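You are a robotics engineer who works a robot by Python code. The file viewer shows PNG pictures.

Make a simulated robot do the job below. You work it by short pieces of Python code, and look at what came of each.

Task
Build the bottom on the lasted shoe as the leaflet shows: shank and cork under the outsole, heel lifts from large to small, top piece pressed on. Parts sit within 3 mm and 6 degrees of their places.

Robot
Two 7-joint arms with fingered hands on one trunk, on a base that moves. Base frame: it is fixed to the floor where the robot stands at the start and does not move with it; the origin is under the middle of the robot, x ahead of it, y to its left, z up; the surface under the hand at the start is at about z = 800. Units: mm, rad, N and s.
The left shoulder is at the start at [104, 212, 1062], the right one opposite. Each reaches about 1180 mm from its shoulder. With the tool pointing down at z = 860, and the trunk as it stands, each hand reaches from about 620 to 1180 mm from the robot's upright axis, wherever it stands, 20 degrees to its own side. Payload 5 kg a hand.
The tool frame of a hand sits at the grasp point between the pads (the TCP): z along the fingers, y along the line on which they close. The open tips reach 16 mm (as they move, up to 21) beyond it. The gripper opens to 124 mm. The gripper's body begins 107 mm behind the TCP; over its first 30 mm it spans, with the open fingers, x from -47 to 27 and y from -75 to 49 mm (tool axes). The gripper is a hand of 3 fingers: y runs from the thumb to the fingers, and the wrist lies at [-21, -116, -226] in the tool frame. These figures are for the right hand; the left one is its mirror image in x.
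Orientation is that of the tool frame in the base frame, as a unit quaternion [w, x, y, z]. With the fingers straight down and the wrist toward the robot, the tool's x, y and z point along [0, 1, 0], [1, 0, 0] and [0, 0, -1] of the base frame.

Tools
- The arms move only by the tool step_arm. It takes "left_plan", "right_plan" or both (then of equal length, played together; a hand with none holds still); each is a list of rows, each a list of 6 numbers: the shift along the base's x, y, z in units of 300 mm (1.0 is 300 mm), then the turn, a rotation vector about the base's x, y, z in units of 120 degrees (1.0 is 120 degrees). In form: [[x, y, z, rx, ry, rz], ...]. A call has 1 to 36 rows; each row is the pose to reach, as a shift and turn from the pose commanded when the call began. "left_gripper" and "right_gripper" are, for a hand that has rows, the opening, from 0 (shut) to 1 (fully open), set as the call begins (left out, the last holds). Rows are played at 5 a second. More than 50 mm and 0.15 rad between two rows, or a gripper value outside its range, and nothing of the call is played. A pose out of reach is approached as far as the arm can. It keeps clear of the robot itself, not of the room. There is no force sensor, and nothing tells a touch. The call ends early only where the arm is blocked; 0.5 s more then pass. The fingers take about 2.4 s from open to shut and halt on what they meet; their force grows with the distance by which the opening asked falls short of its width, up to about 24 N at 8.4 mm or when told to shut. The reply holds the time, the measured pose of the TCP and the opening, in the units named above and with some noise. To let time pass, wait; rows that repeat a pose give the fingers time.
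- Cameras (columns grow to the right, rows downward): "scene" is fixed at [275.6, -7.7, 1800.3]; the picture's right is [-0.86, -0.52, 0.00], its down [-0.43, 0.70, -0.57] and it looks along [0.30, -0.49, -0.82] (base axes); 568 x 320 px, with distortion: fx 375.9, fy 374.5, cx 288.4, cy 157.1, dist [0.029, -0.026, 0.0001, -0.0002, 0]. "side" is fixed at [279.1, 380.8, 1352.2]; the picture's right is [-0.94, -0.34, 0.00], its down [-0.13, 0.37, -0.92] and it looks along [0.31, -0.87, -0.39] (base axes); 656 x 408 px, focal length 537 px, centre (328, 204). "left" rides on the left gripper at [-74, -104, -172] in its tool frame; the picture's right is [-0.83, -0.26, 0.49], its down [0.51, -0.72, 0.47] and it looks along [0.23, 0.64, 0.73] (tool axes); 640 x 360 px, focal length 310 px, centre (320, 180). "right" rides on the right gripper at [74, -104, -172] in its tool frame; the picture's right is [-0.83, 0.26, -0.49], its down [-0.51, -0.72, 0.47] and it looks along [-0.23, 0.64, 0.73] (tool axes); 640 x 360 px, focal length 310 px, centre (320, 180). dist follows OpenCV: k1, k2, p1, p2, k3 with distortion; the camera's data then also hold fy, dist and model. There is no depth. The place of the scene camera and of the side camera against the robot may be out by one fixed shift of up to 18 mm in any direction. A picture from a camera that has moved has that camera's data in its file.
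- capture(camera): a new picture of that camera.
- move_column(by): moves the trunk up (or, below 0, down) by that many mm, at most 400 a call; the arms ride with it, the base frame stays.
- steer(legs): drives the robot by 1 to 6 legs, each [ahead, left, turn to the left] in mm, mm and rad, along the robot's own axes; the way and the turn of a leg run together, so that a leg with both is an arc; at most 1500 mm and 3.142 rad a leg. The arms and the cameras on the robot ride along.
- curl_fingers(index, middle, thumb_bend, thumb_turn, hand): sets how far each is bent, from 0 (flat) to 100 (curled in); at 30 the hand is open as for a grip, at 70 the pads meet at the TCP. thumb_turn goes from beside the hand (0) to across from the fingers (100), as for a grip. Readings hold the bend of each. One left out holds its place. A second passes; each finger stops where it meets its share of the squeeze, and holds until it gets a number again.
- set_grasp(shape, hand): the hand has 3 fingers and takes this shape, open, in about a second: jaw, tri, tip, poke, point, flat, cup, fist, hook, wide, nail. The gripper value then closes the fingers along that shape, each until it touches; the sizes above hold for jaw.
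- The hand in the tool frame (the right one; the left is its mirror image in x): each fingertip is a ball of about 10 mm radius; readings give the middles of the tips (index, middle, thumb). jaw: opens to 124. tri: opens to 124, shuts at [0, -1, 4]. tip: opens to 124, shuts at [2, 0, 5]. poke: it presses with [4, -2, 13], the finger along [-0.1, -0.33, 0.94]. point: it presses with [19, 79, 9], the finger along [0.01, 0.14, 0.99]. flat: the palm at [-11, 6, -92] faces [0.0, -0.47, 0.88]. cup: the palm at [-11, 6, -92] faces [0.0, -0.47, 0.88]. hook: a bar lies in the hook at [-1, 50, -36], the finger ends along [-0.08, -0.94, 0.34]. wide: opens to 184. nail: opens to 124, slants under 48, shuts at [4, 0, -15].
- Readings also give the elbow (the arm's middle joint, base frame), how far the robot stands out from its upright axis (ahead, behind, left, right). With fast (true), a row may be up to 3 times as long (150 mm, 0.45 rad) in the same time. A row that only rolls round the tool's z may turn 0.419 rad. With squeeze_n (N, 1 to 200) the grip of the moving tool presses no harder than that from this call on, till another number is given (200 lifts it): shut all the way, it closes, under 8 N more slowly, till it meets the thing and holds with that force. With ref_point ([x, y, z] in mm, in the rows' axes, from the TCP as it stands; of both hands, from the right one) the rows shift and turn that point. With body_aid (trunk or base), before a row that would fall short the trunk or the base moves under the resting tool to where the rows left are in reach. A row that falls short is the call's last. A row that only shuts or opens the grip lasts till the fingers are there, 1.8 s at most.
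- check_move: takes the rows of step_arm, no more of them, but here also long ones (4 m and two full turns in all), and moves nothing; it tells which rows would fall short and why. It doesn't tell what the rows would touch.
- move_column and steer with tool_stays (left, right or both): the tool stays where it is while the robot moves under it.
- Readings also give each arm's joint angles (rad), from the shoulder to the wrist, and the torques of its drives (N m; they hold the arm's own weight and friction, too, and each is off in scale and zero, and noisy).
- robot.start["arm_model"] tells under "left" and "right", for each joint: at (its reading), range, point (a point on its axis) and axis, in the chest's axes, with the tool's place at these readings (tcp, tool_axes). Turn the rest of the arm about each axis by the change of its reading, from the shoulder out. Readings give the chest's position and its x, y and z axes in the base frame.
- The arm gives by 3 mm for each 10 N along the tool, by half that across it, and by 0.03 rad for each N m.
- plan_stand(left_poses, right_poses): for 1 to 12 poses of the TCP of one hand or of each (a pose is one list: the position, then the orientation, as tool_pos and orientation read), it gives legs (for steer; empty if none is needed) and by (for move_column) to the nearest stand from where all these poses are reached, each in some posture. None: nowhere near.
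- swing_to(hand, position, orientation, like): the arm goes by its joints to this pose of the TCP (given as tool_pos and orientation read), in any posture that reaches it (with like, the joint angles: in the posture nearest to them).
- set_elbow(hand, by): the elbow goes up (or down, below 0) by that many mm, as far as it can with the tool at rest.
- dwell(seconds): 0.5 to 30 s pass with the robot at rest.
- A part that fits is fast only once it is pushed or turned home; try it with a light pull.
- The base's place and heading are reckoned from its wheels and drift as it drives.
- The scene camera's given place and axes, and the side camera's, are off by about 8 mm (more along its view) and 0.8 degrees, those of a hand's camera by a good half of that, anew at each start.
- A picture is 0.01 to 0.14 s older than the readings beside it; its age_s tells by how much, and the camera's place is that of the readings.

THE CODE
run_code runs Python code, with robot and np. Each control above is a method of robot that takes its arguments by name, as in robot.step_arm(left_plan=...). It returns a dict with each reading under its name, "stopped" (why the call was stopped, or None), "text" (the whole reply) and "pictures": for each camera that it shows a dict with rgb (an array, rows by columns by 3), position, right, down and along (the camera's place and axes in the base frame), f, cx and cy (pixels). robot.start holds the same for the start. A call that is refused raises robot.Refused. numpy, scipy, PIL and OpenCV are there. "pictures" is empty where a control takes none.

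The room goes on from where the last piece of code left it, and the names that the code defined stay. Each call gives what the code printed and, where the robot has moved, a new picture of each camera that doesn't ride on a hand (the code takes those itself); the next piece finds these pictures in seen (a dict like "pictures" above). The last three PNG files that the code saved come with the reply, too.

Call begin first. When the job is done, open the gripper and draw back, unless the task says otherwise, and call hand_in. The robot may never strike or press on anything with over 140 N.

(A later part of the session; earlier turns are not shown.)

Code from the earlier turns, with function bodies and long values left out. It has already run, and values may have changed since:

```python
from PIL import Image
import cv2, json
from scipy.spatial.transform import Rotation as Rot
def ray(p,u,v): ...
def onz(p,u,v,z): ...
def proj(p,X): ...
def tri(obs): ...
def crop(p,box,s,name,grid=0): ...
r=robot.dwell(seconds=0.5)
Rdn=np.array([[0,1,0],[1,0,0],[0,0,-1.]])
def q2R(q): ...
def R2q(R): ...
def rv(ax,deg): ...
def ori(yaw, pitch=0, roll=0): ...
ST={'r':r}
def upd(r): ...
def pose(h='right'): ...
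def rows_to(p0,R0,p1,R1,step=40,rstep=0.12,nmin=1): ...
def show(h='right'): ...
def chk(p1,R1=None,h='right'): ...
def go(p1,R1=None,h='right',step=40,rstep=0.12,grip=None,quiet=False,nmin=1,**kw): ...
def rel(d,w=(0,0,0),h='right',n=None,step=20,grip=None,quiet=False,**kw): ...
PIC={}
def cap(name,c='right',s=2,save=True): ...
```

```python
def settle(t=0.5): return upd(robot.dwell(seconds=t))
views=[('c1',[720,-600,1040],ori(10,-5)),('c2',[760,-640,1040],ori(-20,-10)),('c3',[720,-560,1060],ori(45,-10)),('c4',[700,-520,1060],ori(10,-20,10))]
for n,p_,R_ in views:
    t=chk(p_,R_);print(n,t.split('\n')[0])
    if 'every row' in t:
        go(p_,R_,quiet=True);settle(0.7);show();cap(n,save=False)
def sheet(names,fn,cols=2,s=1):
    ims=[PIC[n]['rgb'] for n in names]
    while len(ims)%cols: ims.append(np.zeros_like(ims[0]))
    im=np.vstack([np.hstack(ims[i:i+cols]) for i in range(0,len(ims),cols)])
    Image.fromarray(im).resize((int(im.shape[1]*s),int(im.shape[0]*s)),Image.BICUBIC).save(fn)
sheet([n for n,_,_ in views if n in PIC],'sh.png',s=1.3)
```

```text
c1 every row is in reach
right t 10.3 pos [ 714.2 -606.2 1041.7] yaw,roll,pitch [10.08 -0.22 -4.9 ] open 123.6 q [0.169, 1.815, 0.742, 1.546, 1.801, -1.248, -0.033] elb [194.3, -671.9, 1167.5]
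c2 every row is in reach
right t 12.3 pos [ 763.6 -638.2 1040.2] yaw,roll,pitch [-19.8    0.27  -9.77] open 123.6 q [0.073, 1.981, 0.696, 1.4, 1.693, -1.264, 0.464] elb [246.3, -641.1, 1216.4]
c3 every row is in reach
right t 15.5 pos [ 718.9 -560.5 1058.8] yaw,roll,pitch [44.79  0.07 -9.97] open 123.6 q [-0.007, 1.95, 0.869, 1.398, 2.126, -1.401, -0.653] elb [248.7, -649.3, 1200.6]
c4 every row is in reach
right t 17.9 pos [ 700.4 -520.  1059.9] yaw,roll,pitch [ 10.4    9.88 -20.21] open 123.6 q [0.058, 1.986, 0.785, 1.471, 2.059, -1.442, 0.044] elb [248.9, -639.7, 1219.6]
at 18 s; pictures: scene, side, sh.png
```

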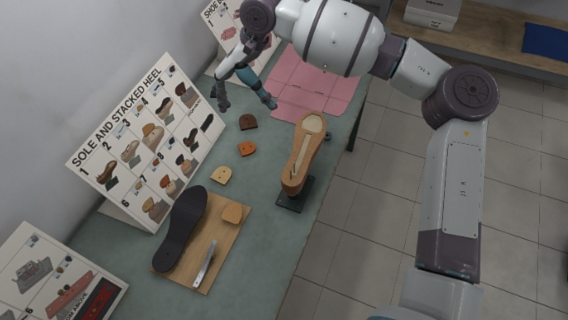

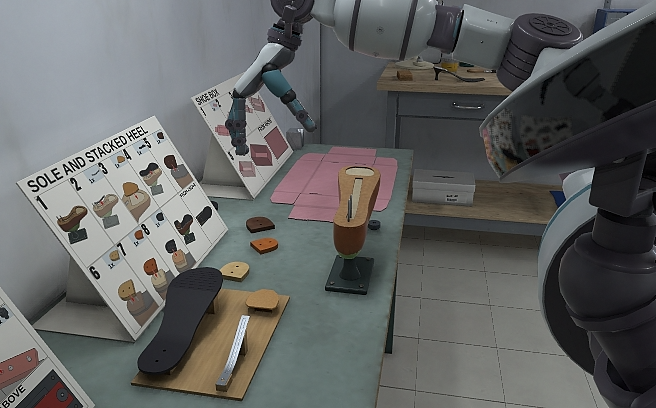

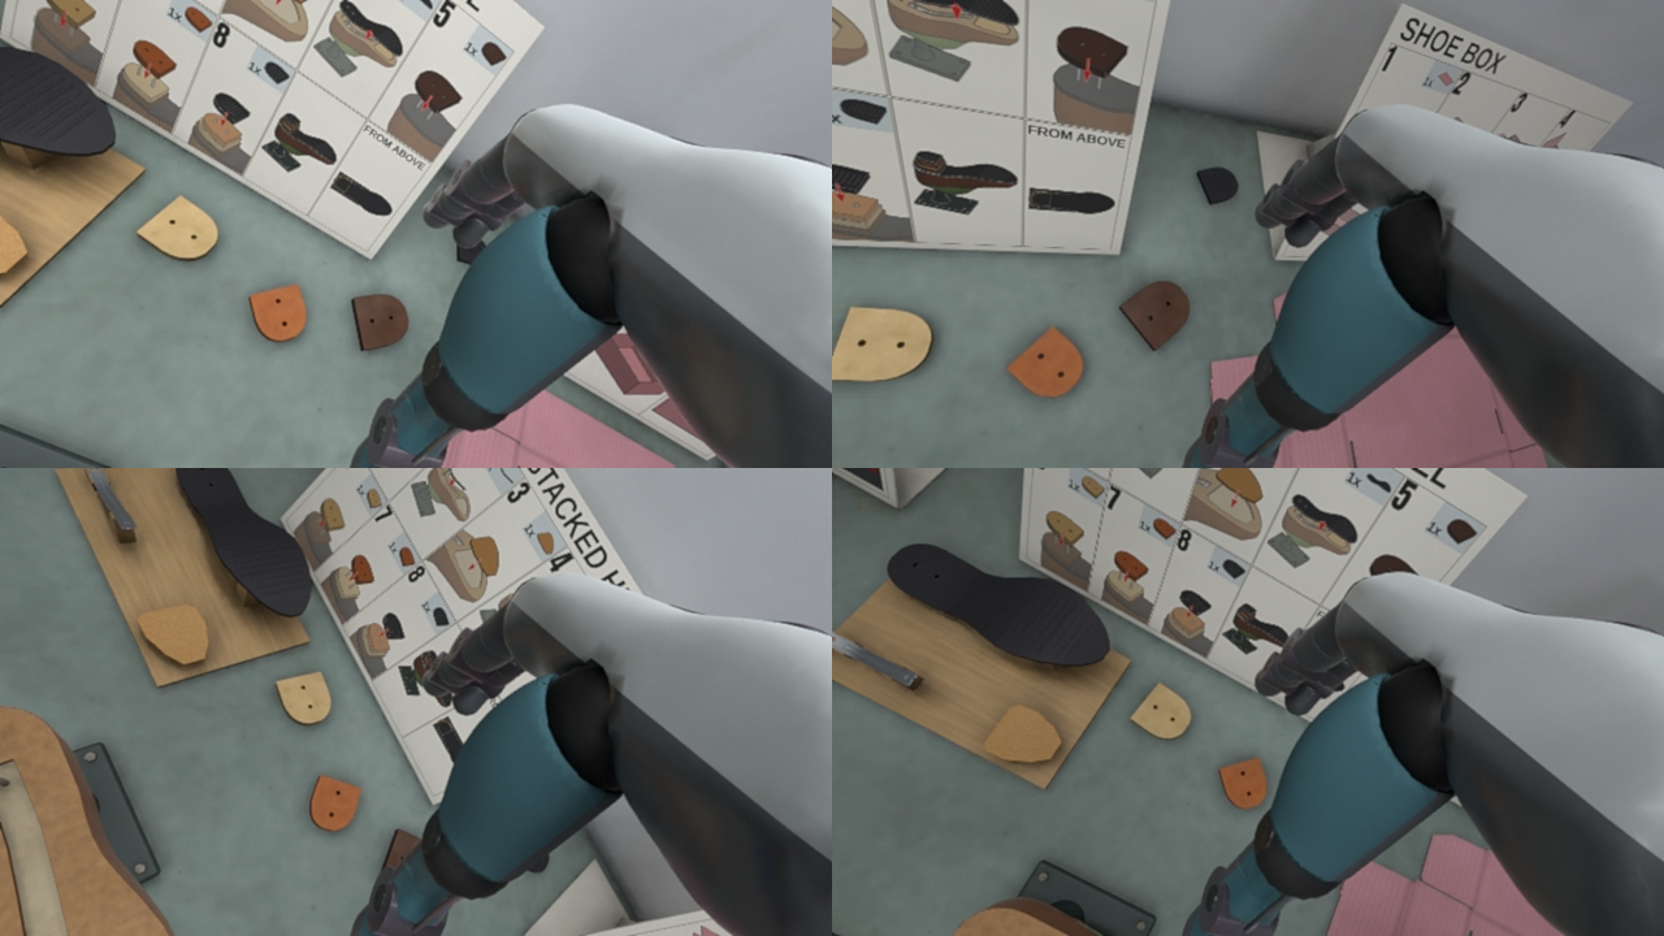

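```python
views=[('d1',[570,-600,1080],ori(10,-5)),('d2',[540,-560,1060],ori(-20,0)),('d3',[560,-560,1060],ori(45,0)),('d4',[590,-560,1060],ori(10,-20,-10)),('d5',[520,-640,1080],ori(10,0,15)),('d6',[620,-330,1020],ori(10,0)),('d7',[700,-300,980],ori(10,-10)),('d8',[660,-250,960],ori(35,-5))]
for n,p_,R_ in views:
    if n=='d6':
        go([620,-400,1100],ori(10,0),quiet=True)
    t=chk(p_,R_);print(n,t.split('\n')[0])
    if 'every row' in t:
        go(p_,R_,quiet=True);settle(0.7);show();cap(n,save=False)
sheet([n for n,_,_ in views[:4] if n in PIC],'sh.png',s=1.3)
sheet([n for n,_,_ in views[4:] if n in PIC],'sh2.png',s=1.3)
```

```text
d1 every row is in reach
right t 20.1 pos [ 569.  -600.  1080.7] yaw,roll,pitch [ 9.9   0.1  -4.87] open 123.6 q [0.452, 1.51, 0.853, 1.819, 1.641, -1.653, 0.066] elb [128.9, -691.7, 1044.6]
d2 every row is in reach
right t 22.2 pos [ 541.  -558.7 1059.6] yaw,roll,pitch [-20.2    0.03   0.16] open 123.6 q [0.463, 1.408, 0.899, 2.124, 1.323, -1.78, 0.681] elb [120.4, -688.2, 1001.0]
d3 every row is in reach
right t 26.0 pos [ 559.7 -559.1 1058.9] yaw,roll,pitch [45.33 -0.24 -0.27] open 123.6 q [0.463, 1.496, 0.787, 1.785, 1.967, -1.606, -0.487] elb [129.8, -690.4, 1037.5]
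d4 every row is in reach
right t 28.8 pos [ 593.1 -559.4 1060.8] yaw,roll,pitch [  9.65  -9.71 -20.01] open 123.6 q [0.384, 1.765, 0.691, 1.836, 1.644, -1.651, 0.166] elb [163.8, -678.7, 1154.0]
d5 every row is in reach
right t 30.9 pos [ 519.6 -641.6 1079.5] yaw,roll,pitch [ 9.78 14.98  0.3 ] open 123.6 q [0.567, 1.335, 0.927, 1.714, 1.738, -1.785, 0.038] elb [117.7, -684.0, 968.1]
d6 every row is in reach
right t 34.8 pos [ 619.6 -329.7 1018.2] yaw,roll,pitch [10.39 -0.43  0.21] open 123.6 q [0.319, 1.848, 0.675, 2.227, 1.569, -1.143, 0.698] elb [181.6, -668.4, 1190.2]
d7 every row is in reach
right t 36.8 pos [ 702.2 -299.5  976.1] yaw,roll,pitch [  9.6    0.12 -10.17] open 123.6 q [0.072, 2.142, 0.703, 1.983, 1.733, -1.03, 0.658] elb [281.9, -605.7, 1273.3]
d8 every row is in reach
right t 38.7 pos [ 659.  -250.6  964.2] yaw,roll,pitch [35.18  0.03 -4.67] open 123.6 q [0.031, 2.049, 0.773, 2.103, 1.806, -0.904, 0.262] elb [269.9, -626.5, 1239.0]
at 39 s; pictures: scene, side, sh.png, sh2.png
```

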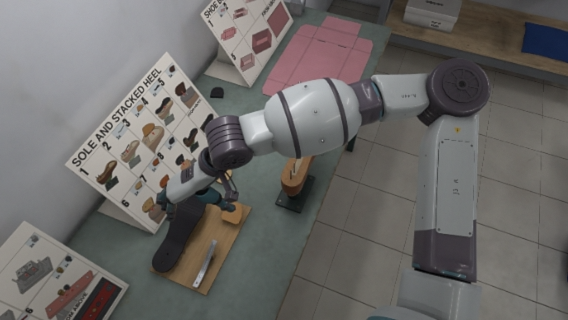

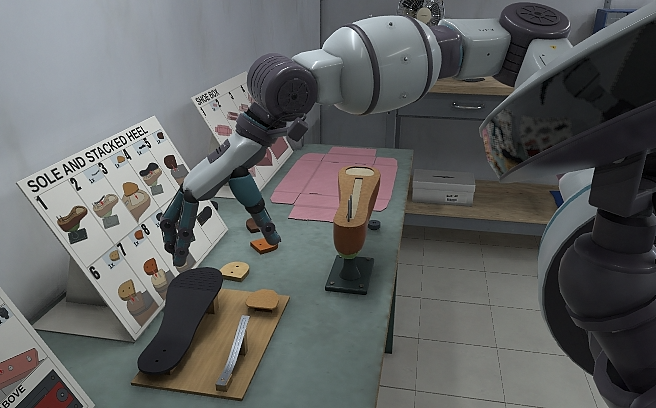

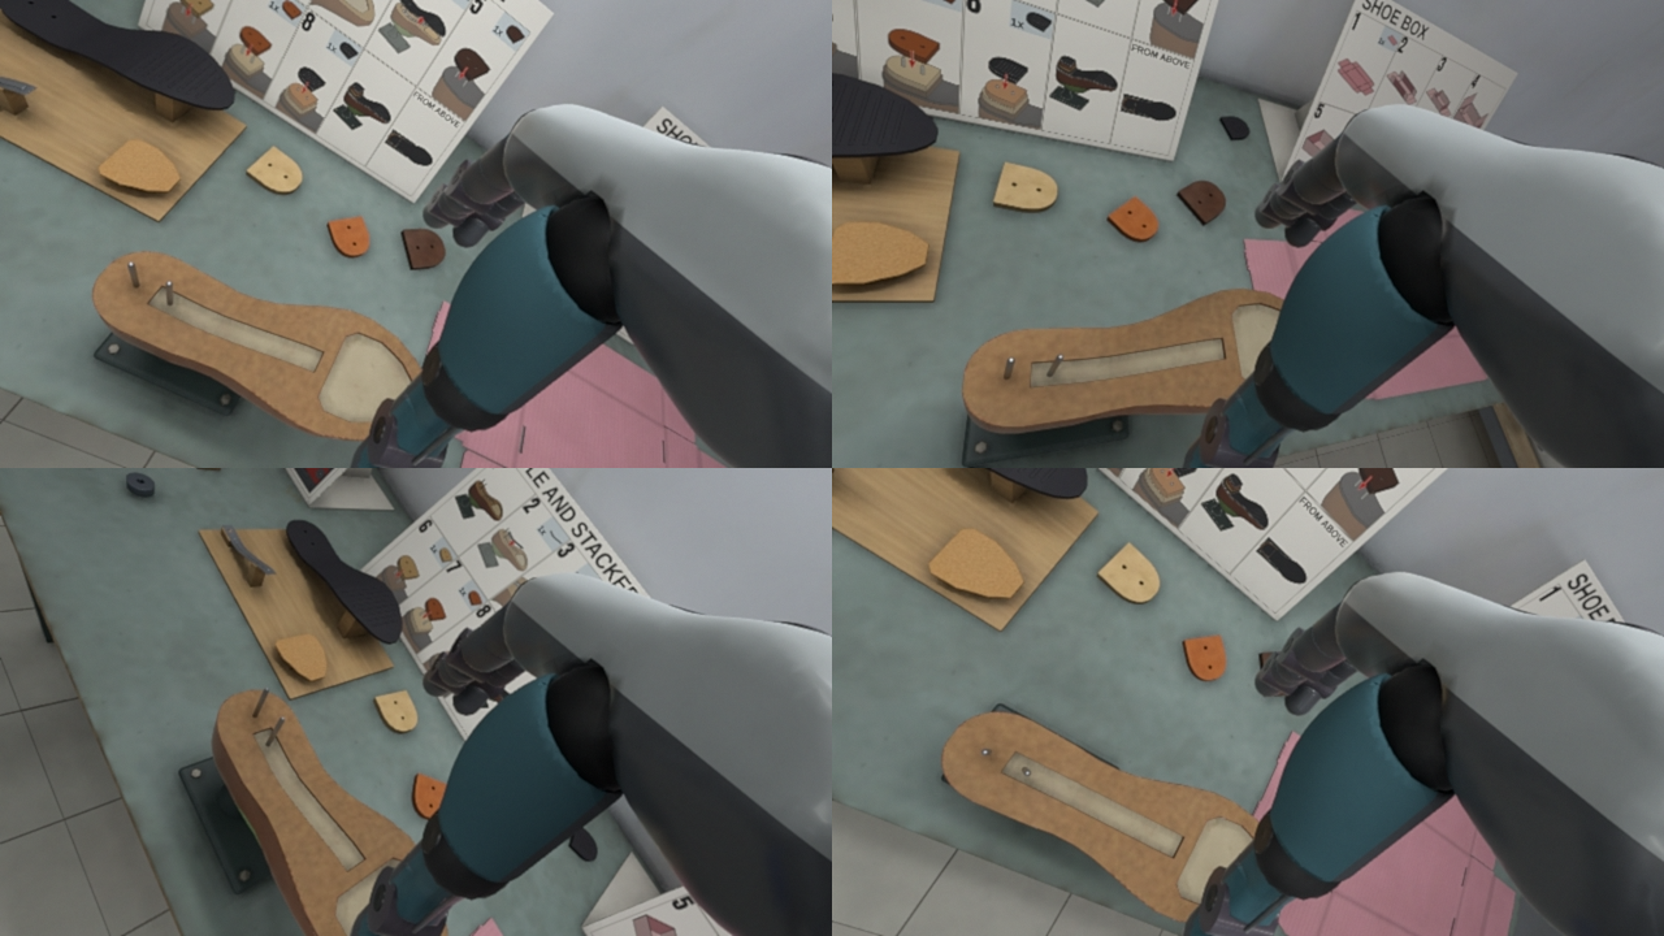

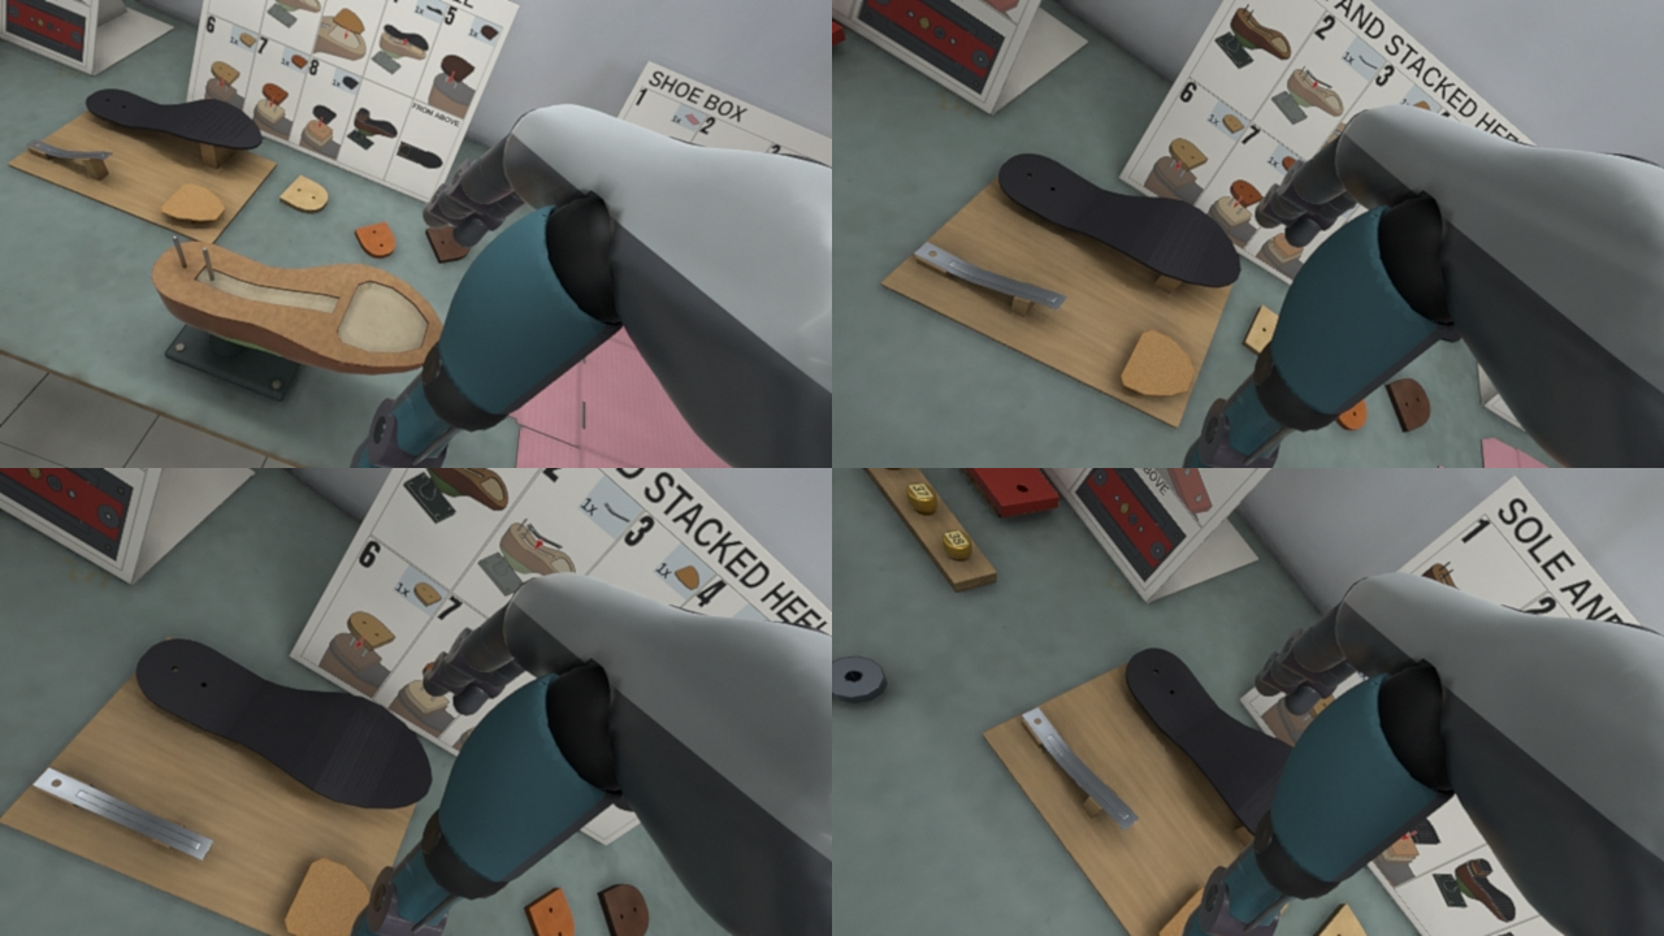

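```python
from scipy.optimize import least_squares
names=['a1','a2b','c1','c2','c3','c4','d1','d2','d3','d4','d5','d6','d7','d8']
mask=np.full((360,640),255,np.uint8)
cv2.fillPoly(mask,[np.array([(255,360),(275,305),(315,255),(335,200),(315,170),(335,125),(390,75),(440,70),(520,100),(640,110),(640,360)],np.int32)],0)
sift=cv2.SIFT_create(contrastThreshold=0.02)
def feats(p,mask):
    g=cv2.cvtColor(p['rgb'],cv2.COLOR_RGB2GRAY);g=cv2.resize(g,None,fx=2,fy=2,interpolation=cv2.INTER_CUBIC)
    k,d=sift.detectAndCompute(g,cv2.resize(mask,None,fx=2,fy=2,interpolation=cv2.INTER_NEAREST))
    return (np.array([a.pt for a in k])-0.25+0.5)/2-0.5,d
FE={n:feats(PIC[n],mask) for n in names}
def camR(p): return np.array([p['right'],p['down'],p['along']]).T
def matches(names,FE):
    M=[];bf=cv2.BFMatcher()
    for i,a in enumerate(names):
        for b in names[i+1:]:
            for m,m2 in bf.knnMatch(FE[a][1],FE[b][1],k=2):
                if m.distance<0.7*m2.distance:
                    ua,ub=FE[a][0][m.queryIdx],FE[b][0][m.trainIdx]
                    X,e=tri([(PIC[a],*ua),(PIC[b],*ub)])
                    if e[0]<5 and 780<X[2]<1100 and 350<X[0]<1200: M.append((a,b,m.queryIdx,m.trainIdx))
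    return M
M=matches(names,FE);print(len(M))
def tracks(M,FE):
    par={}
    def f(x):
        while par.setdefault(x,x)!=x:x=par[x]
        return x
    for a,b,i,j in M: par[f((a,i))]=f((b,j))
    T={}
    for k in list(par):T.setdefault(f(k),[]).append(k)
    return [[(n,*FE[n][0][i]) for n,i in t] for t in T.values() if len(t)>=3 and len({n for n,_ in t})==len(t)]
T=tracks(M,FE);print(len(T),sum(map(len,T)))
def corr(p,c):
    R=camR(p);U,_,Vt=np.linalg.svd(R);R=U@Vt;R2=R@Rot.from_rotvec(c[3:6]).as_matrix()
    q=dict(p);q['position']=np.array(p['position'])+R@c[:3];q['right'],q['down'],q['along']=R2.T
    if len(c)>6: q['f']=p['f']*(1+c[6])
    return q
def ba_res(c,T,names,ret=False):
    cams={n:corr(PIC[n],c) for n in names}
    ix={n:i for i,n in enumerate(names)}
    ci=np.array([ix[o[0]] for t in T for o in t]);ti=np.array([k for k,t in enumerate(T) for o in t]);uv=np.array([o[1:] for t in T for o in t])
    O=np.array([cams[n]['position'] for n in names])[ci];Rc=np.array([camR(cams[n]) for n in names])[ci];f=cams[names[0]]['f']
    xy=(uv-[319.5,179.5])/f
    if len(c)>7: xy=xy*(1+c[7]*(xy**2).sum(1))[:,None]
    d=np.einsum('nij,nj->ni',Rc,np.c_[xy,np.ones(len(xy))]);d/=np.linalg.norm(d,axis=1)[:,None]
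    Mx=np.eye(3)-d[:,:,None]*d[:,None,:]
    A=np.zeros((len(T),3,3));b=np.zeros((len(T),3));np.add.at(A,ti,Mx);np.add.at(b,ti,np.einsum('nij,nj->ni',Mx,O))
    X=np.linalg.solve(A,b[...,None])[...,0]
    Pc=np.einsum('nji,nj->ni',Rc,X[ti]-O);e=(Pc[:,:2]/Pc[:,2:]-xy)*f
    return (e,ci,X) if ret else e.ravel()
for n in (6,7,8):
    s=least_squares(ba_res,np.zeros(n),args=(T,names),loss='soft_l1',f_scale=0.4,x_scale=[1,1,1,.003,.003,.003,.003,.003][:n])
    e,ci,X=ba_res(s.x,T,names,True);en=np.linalg.norm(e,axis=1)
    print(s.x[:3],np.degrees(s.x[3:6]),s.x[6:].tolist(),np.median(en),[round(float(np.median(en[ci==i])),2) for i in range(len(names))])
    if n==6: CAL={'right':s.x}
print('before',np.median(np.linalg.norm(ba_res(np.zeros(6),T,names,True)[0],axis=1)))
```

```text
7626
872 3635
[-1.99 -2.29 -1.57] [-0.52  0.26  0.01] [] 0.5823744257233713 [0.46, 0.67, 0.55, 0.73, 0.72, 0.56, 0.44, 0.5, 0.93, 0.86, 0.4, 0.52, 0.78, 0.57]
[-1.97 -1.95 -2.64] [-0.47  0.26  0.02] [0.00311924871162666] 0.5821259013761643 [0.48, 0.67, 0.56, 0.7, 0.74, 0.55, 0.42, 0.49, 0.92, 0.85, 0.41, 0.52, 0.79, 0.59]
[-1.94 -1.74 -3.65] [-0.46  0.25  0.02] [0.004022529970419027, -0.003902650839570098] 0.5763898863354681 [0.46, 0.68, 0.55, 0.66, 0.75, 0.51, 0.4, 0.54, 0.89, 0.86, 0.4, 0.49, 0.81, 0.6]
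before 0.7335753978193947
at 39 s; pictures: none, as the robot has not moved
```

```python
L=[]
for i in range(8):
    settle(0.5);p=cap('tmp%d'%i,save=False);L.append(p)
    w=Rot.from_matrix(camR(p)@camR(L[0]).T).as_rotvec()
    g0=cv2.cvtColor(L[0]['rgb'],cv2.COLOR_RGB2GRAY)[:200,:300].astype(np.float32);g=cv2.cvtColor(p['rgb'],cv2.COLOR_RGB2GRAY)[:200,:300].astype(np.float32)
    print(p['position'],np.degrees(w).round(3).tolist(),p['tp'],np.round(cv2.phaseCorrelate(g0,g)[0],2),ST['r']['robot x, y, heading'],ST['r']['right_joint angles'])
```

```text
[ 544.4 -242.8 1142.7] [0.0, 0.0, 0.0] [ 658.9 -250.6  964.2] [0. 0.] [-0.8, 0.6, -0.001] [0.031, 2.049, 0.773, 2.103, 1.806, -0.904, 0.262]
[ 544.4 -242.7 1142.7] [-0.002, -0.005, 0.003] [ 658.9 -250.6  964.3] [-0.01  0.01] [-0.8, 0.6, -0.001] [0.031, 2.049, 0.773, 2.103, 1.806, -0.904, 0.262]
[ 544.3 -242.7 1142.7] [-0.002, -0.007, 0.003] [ 658.9 -250.6  964.3] [-0.02  0.  ] [-0.8, 0.6, -0.001] [0.031, 2.049, 0.773, 2.103, 1.806, -0.904, 0.262]
[ 544.4 -242.8 1142.7] [-0.001, -0.004, 0.0] [ 658.9 -250.6  964.3] [0.   0.01] [-0.8, 0.6, -0.001] [0.031, 2.049, 0.773, 2.103, 1.806, -0.904, 0.262]
[ 544.4 -242.8 1142.7] [-0.001, -0.004, 0.0] [ 658.9 -250.6  964.3] [0.   0.01] [-0.8, 0.6, -0.001] [0.031, 2.049, 0.773, 2.103, 1.806, -0.904, 0.262]
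[ 544.4 -242.8 1142.7] [-0.001, -0.004, 0.0] [ 658.9 -250.6  964.3] [-0.01  0.01] [-0.8, 0.6, -0.001] [0.031, 2.049, 0.773, 2.103, 1.806, -0.904, 0.262]
[ 544.4 -242.8 1142.7] [-0.001, -0.004, 0.0] [ 658.9 -250.6  964.3] [-0.01 -0.  ] [-0.8, 0.6, -0.001] [0.031, 2.049, 0.773, 2.103, 1.806, -0.904, 0.262]
[ 544.4 -242.8 1142.7] [-0.001, -0.004, 0.0] [ 658.9 -250.6  964.3] [0.   0.01] [-0.8, 0.6, -0.001] [0.031, 2.049, 0.773, 2.103, 1.806, -0.904, 0.262]
at 43 s; pictures: scene, side
```

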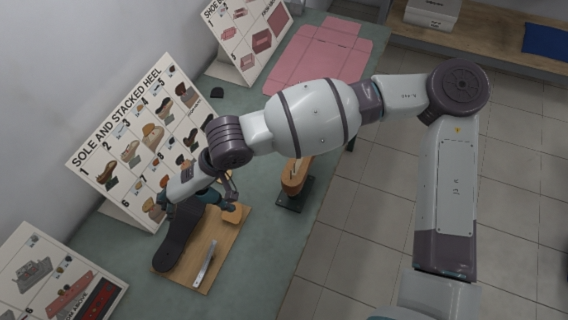

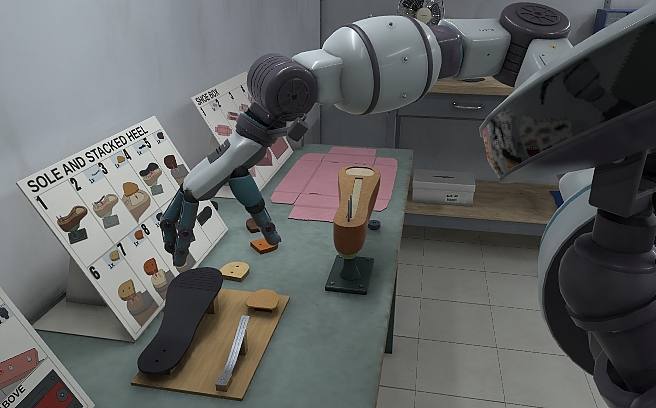

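```python
def make_ba(T,names):
    ix={n:i for i,n in enumerate(names)}
    ci=np.array([ix[o[0]] for t in T for o in t]);ti=np.array([k for k,t in enumerate(T) for o in t]);uv=np.array([o[1:] for t in T for o in t])
    def core(cams):
        O=np.array([c['position'] for c in cams])[ci];Rc=np.array([camR(c) for c in cams])[ci];f=np.array([c['f'] for c in cams])[ci][:,None]
        xy=(uv-[319.5,179.5])/f
        d=np.einsum('nij,nj->ni',Rc,np.c_[xy,np.ones(len(xy))]);d/=np.linalg.norm(d,axis=1)[:,None]
        Mx=np.eye(3)-d[:,:,None]*d[:,None,:]
        A=np.zeros((len(T),3,3));b=np.zeros((len(T),3));np.add.at(A,ti,Mx);np.add.at(b,ti,np.einsum('nij,nj->ni',Mx,O))
        X=np.linalg.solve(A,b[...,None])[...,0]
        Pc=np.einsum('nji,nj->ni',Rc,X[ti]-O);e=(Pc[:,:2]/Pc[:,2:]-xy)*f
        return e,X
    return core,ci,ti
def pert(q,d):
    q=dict(q);Rw=Rot.from_rotvec(d[3:]).as_matrix()
    q['position']=q['position']+d[:3];q['right'],q['down'],q['along']=(Rw@camR(q)).T;return q
core,ci,ti=make_ba(T,names)
def cams_of(x): return [pert(corr(PIC[n],x[:7]),x[7+6*i:13+6*i]) for i,n in enumerate(names)]
def res(x,sp=0.7,sr=0.002):
    e,X=core(cams_of(x));en=np.linalg.norm(e,axis=1,keepdims=True)+1e-9
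    e=e/en*np.sqrt(np.log1p((en/0.4)**2))
    return np.r_[e.ravel(),(x[7:].reshape(-1,6)/[sp,sp,sp,sr,sr,sr]).ravel()*1.5]
x0=np.r_[CAL['right'],0,np.zeros(6*len(names))]
s=least_squares(res,x0,x_scale=np.r_[1,1,1,.003,.003,.003,.003,np.tile([1,1,1,.003,.003,.003],len(names))],max_nfev=30)
x=s.x;e,X=core(cams_of(x));en=np.linalg.norm(e,axis=1)
print(x[:3],np.degrees(x[3:6]),x[6],np.median(en))
for i,n in enumerate(names):
    d=x[7+6*i:13+6*i];print(n,d[:3],np.degrees(d[3:]),round(np.median(en[ci==i]),2),(ci==i).sum())
```

```text
[ 0.11 -0.24 -0.31] [-0.39  0.05  0.05] 0.0010521619883677106 0.23450130361690638
a1 [-0.05 -0.   -0.44] [-0.06  0.05 -0.03] 0.22 518
a2b [ 0.51  0.43 -0.45] [0.06 0.04 0.02] 0.25 446
c1 [-0.09 -0.57  0.24] [ 0.01  0.03 -0.03] 0.22 346
c2 [-0.17 -0.04  0.57] [0.   0.   0.03] 0.4 187
c3 [-0.06 -0.4  -0.42] [-0.11  0.03  0.03] 0.21 289
c4 [-0.04  0.09  0.42] [ 0.04 -0.08  0.01] 0.22 274
d1 [ 0.84 -0.27 -0.82] [-0.04  0.02 -0.02] 0.2 299
d2 [-0.26  0.    0.41] [-0.04 -0.05 -0.06] 0.25 223
d3 [-0.35  0.7   0.34] [ 0.07 -0.02  0.03] 0.26 172
d4 [-0.06  0.74  0.29] [ 0.09 -0.06  0.02] 0.26 174
d5 [-0.12 -0.55 -0.05] [-0.01  0.04 -0.03] 0.25 285
d6 [ 0.62 -0.05 -0.21] [-0.04 -0.06  0.01] 0.15 221
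d7 [-0.52 -0.17  0.05] [-0.03  0.07 -0.  ] 0.33 171
d8 [-0.22  0.09  0.07] [0.02 0.02 0.01] 0.19 30
at 43 s; pictures: none, as the robot has not moved
```

```python
from PIL import ImageDraw
CAL['right']=x[:7].copy()
CAM={n:c for n,c in zip(names,cams_of(x))}
for c in CAM.values(): c['cx']=319.5;c['cy']=179.5
def cc(n):
    if n in CAM: return CAM[n]
    p=PIC[n];q=corr(p,CAL[p['cam']]) if p['cam'] in CAL else dict(p)
    if p['cam'] in('left','right'): q['cx']=319.5;q['cy']=179.5
    return q
def zoom(n,c,half,s,pts=None,gain=1,gam=1,tick=10,lines=None):
    p=PIC[n] if isinstance(n,str) else n
    hx,hy=(half,half) if np.isscalar(half) else half
    u0,v0=int(round(c[0]-hx)),int(round(c[1]-hy))
    a=np.clip((p['rgb']/255.)**gam*gain*255,0,255).astype(np.uint8)
    im=Image.fromarray(a).crop((u0,v0,u0+2*hx,v0+2*hy)).resize((2*hx*s,2*hy*s),Image.BICUBIC)
    d=ImageDraw.Draw(im);f=lambda u,v:((u-u0+0.5)*s-0.5,(v-v0+0.5)*s-0.5)
    for u in range((u0//tick+1)*tick,u0+2*hx,tick):
        X,_=f(u,0);d.line([(X,0),(X,8)],fill=(255,255,0));d.text((X+2,8),str(u),fill=(255,255,0))
    for v in range((v0//tick+1)*tick,v0+2*hy,tick):
        _,Y=f(0,v);d.line([(0,Y),(8,Y)],fill=(255,255,0));d.text((10,Y-5),str(v),fill=(255,255,0))
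    d.text((im.width-60,im.height-14),str(n) if isinstance(n,str) else '',fill=(0,255,255))
    cols=[(255,0,0),(0,255,0),(0,160,255),(255,0,255)]
    for k,grp in enumerate(pts or []):
        for u,v in np.atleast_2d(grp):
            X,Y=f(u,v);d.ellipse([X-2,Y-2,X+2,Y+2],outline=cols[k%4])
    for k,grp in enumerate(lines or []):
        d.line([f(u,v) for u,v in grp],fill=cols[k%4],width=1)
    return im
def tile(ims,fn,cols=2):
    w=max(i.width for i in ims);h=max(i.height for i in ims);rows=-(-len(ims)//cols)
    o=Image.new('RGB',(w*cols,h*rows))
    for k,i in enumerate(ims):o.paste(i,((k%cols)*w,(k//cols)*h))
    o.save(fn)
tipA={'d1':(132/1.3,264/1.3),'d2':(179/1.3,360/1.3),'d3':(266/1.3,223/1.3),'d4':(154/1.3,284/1.3),'d5':(176/1.3,238/1.3)}
tipB={'d1':(169/1.3,284/1.3),'d2':(228/1.3,357/1.3),'d3':(283/1.3,251/1.3),'d4':(194/1.3,304/1.3),'d5':(206/1.3,251/1.3)}
print(tri([(cc(n),*u) for n,u in tipA.items()]),tri([(cc(n),*u) for n,u in tipB.items()]))
tile([zoom(n,np.add(tipA[n],tipB[n])/2+[0,8],32,8) for n in tipA],'z1.png',3)
```

```text
(array([ 528.43, -454.86,  978.04]), [0.43, 0.56, 0.77, 0.5, 0.61]) (array([ 532.22, -478.3 ,  977.53]), [0.2, 0.18, 0.86, 0.86, 0.61])
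at 43 s; pictures: z1.png
```

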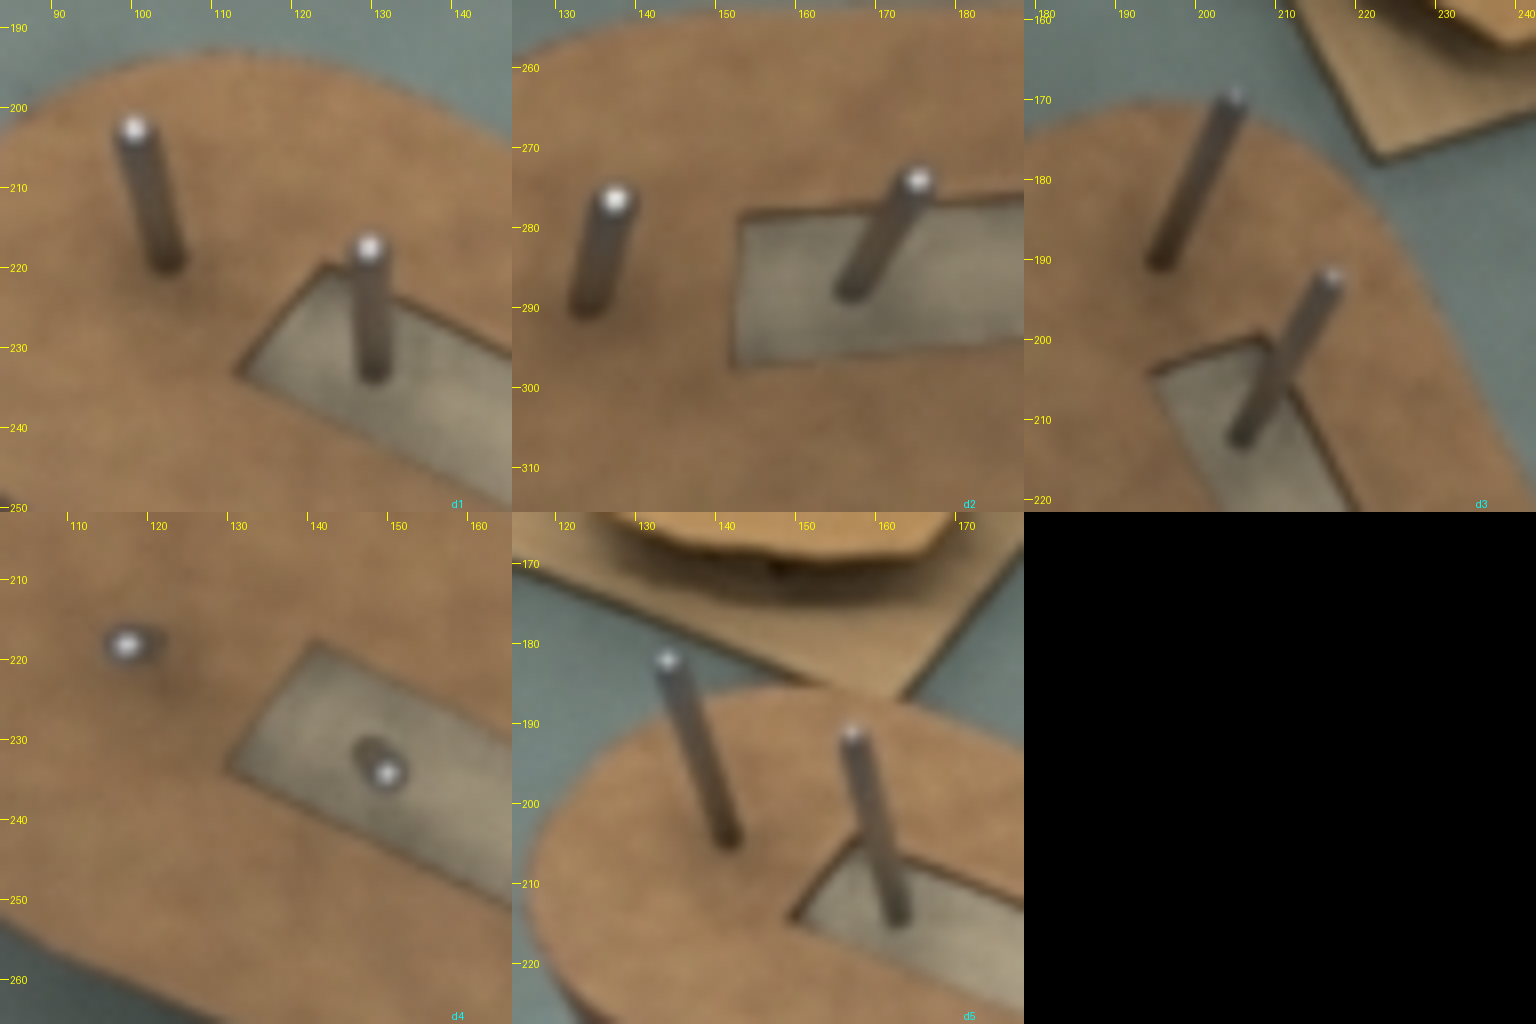

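```python
def blob(n,u,r=3,sign=1,it=3,ch=None):
    p=PIC[n] if isinstance(n,str) else n
    g=(p['rgb'].astype(float).mean(2) if ch is None else p['rgb'].astype(float)@np.array(ch,float))*sign
    u=np.array(u,float)
    for _ in range(it):
        x0,y0=int(round(u[0])),int(round(u[1]));R=int(np.ceil(r))+2
        w=g[y0-R:y0+R+1,x0-R:x0+R+1];yy,xx=np.mgrid[y0-R:y0+R+1,x0-R:x0+R+1]
        rr=np.hypot(xx-u[0],yy-u[1]);m=rr<=r
        bg=np.median(w[(rr>r)&(rr<r+2)]);th=bg+0.35*(w[m].max()-bg)
        ww=np.clip(w-th,0,None)*m;u=np.array([(ww*xx).sum(),(ww*yy).sum()])/ww.sum()
    return u
def T3(d): return tri([(cc(n),*u) for n,u in d.items()])
tipA={n:blob(n,u,2.5,ch=[0,0,1]) for n,u in {'d1':(100.4,202.7),'d2':(137.4,276.4),'d3':(205,169.6),'d4':(117.5,218),'d5':(134,182)}.items()}
tipB={n:blob(n,u,2.5,ch=[0,0,1]) for n,u in {'d1':(129.7,217.4),'d2':(175.3,274),'d3':(217,192),'d4':(150,234.2),'d5':(157,191)}.items()}
PA=T3(tipA);PB=T3(tipB);print(PA,PB);PA=PA[0];PB=PB[0];print(np.linalg.norm(PA-PB),np.degrees(np.arctan2(*(PA-PB)[[1,0]]))-90)
print('baseA',T3({'d1':(104.4,219),'d2':(134,289.3),'d3':(195.7,190),'d5':(141.6,204.2)}))
print('baseB',T3({'d1':(130.2,232.8),'d2':(167,287.6),'d3':(205.7,212),'d4':(147.7,231.7),'d5':(162.8,214)}))
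print('g1',T3({'d1':(112.5,233.3),'d2':(151.6,297.6),'d3':(194,204),'d4':(129.3,233.7),'d5':(148.8,214.4)}))
print('g2',T3({'d1':(124,219),'d2':(152.8,278),'d3':(208.3,199),'d4':(141,217.5)}))
tile([zoom('d1',(280,295),(70,60),6),zoom('d2',(310,265),(70,60),6),zoom('d4',(290,300),(70,60),6),zoom('d5',(290,240),(70,60),6)],'z1.png',2)
tile([zoom('d6',(120,212),(70,40),6),zoom('d7',(95,265),(75,45),6),zoom('d8',(192,230),(70,55),6),zoom('d3',(190,65),(70,40),6)],'z2.png',2)
```

```text
(array([ 528.02, -454.43,  980.8 ]), [0.14, 0.33, 0.13, 0.19, 0.18]) (array([ 531.8 , -478.14,  980.94]), [0.15, 0.35, 0.32, 0.18, 0.38])
24.012728435649876 9.06494212439236
baseA (array([ 528.17, -454.3 ,  938.13]), [0.27, 0.3, 0.35, 0.43])
baseB (array([ 531.75, -478.15,  935.18]), [0.17, 0.44, 0.36, 0.15, 0.4])
g1 (array([ 522.64, -468.36,  937.71]), [0.25, 0.54, 0.44, 0.33, 0.49])
g2 (array([ 537.76, -465.86,  936.78]), [0.17, 0.46, 0.23, 0.4])
at 43 s; pictures: z1.png, z2.png
```

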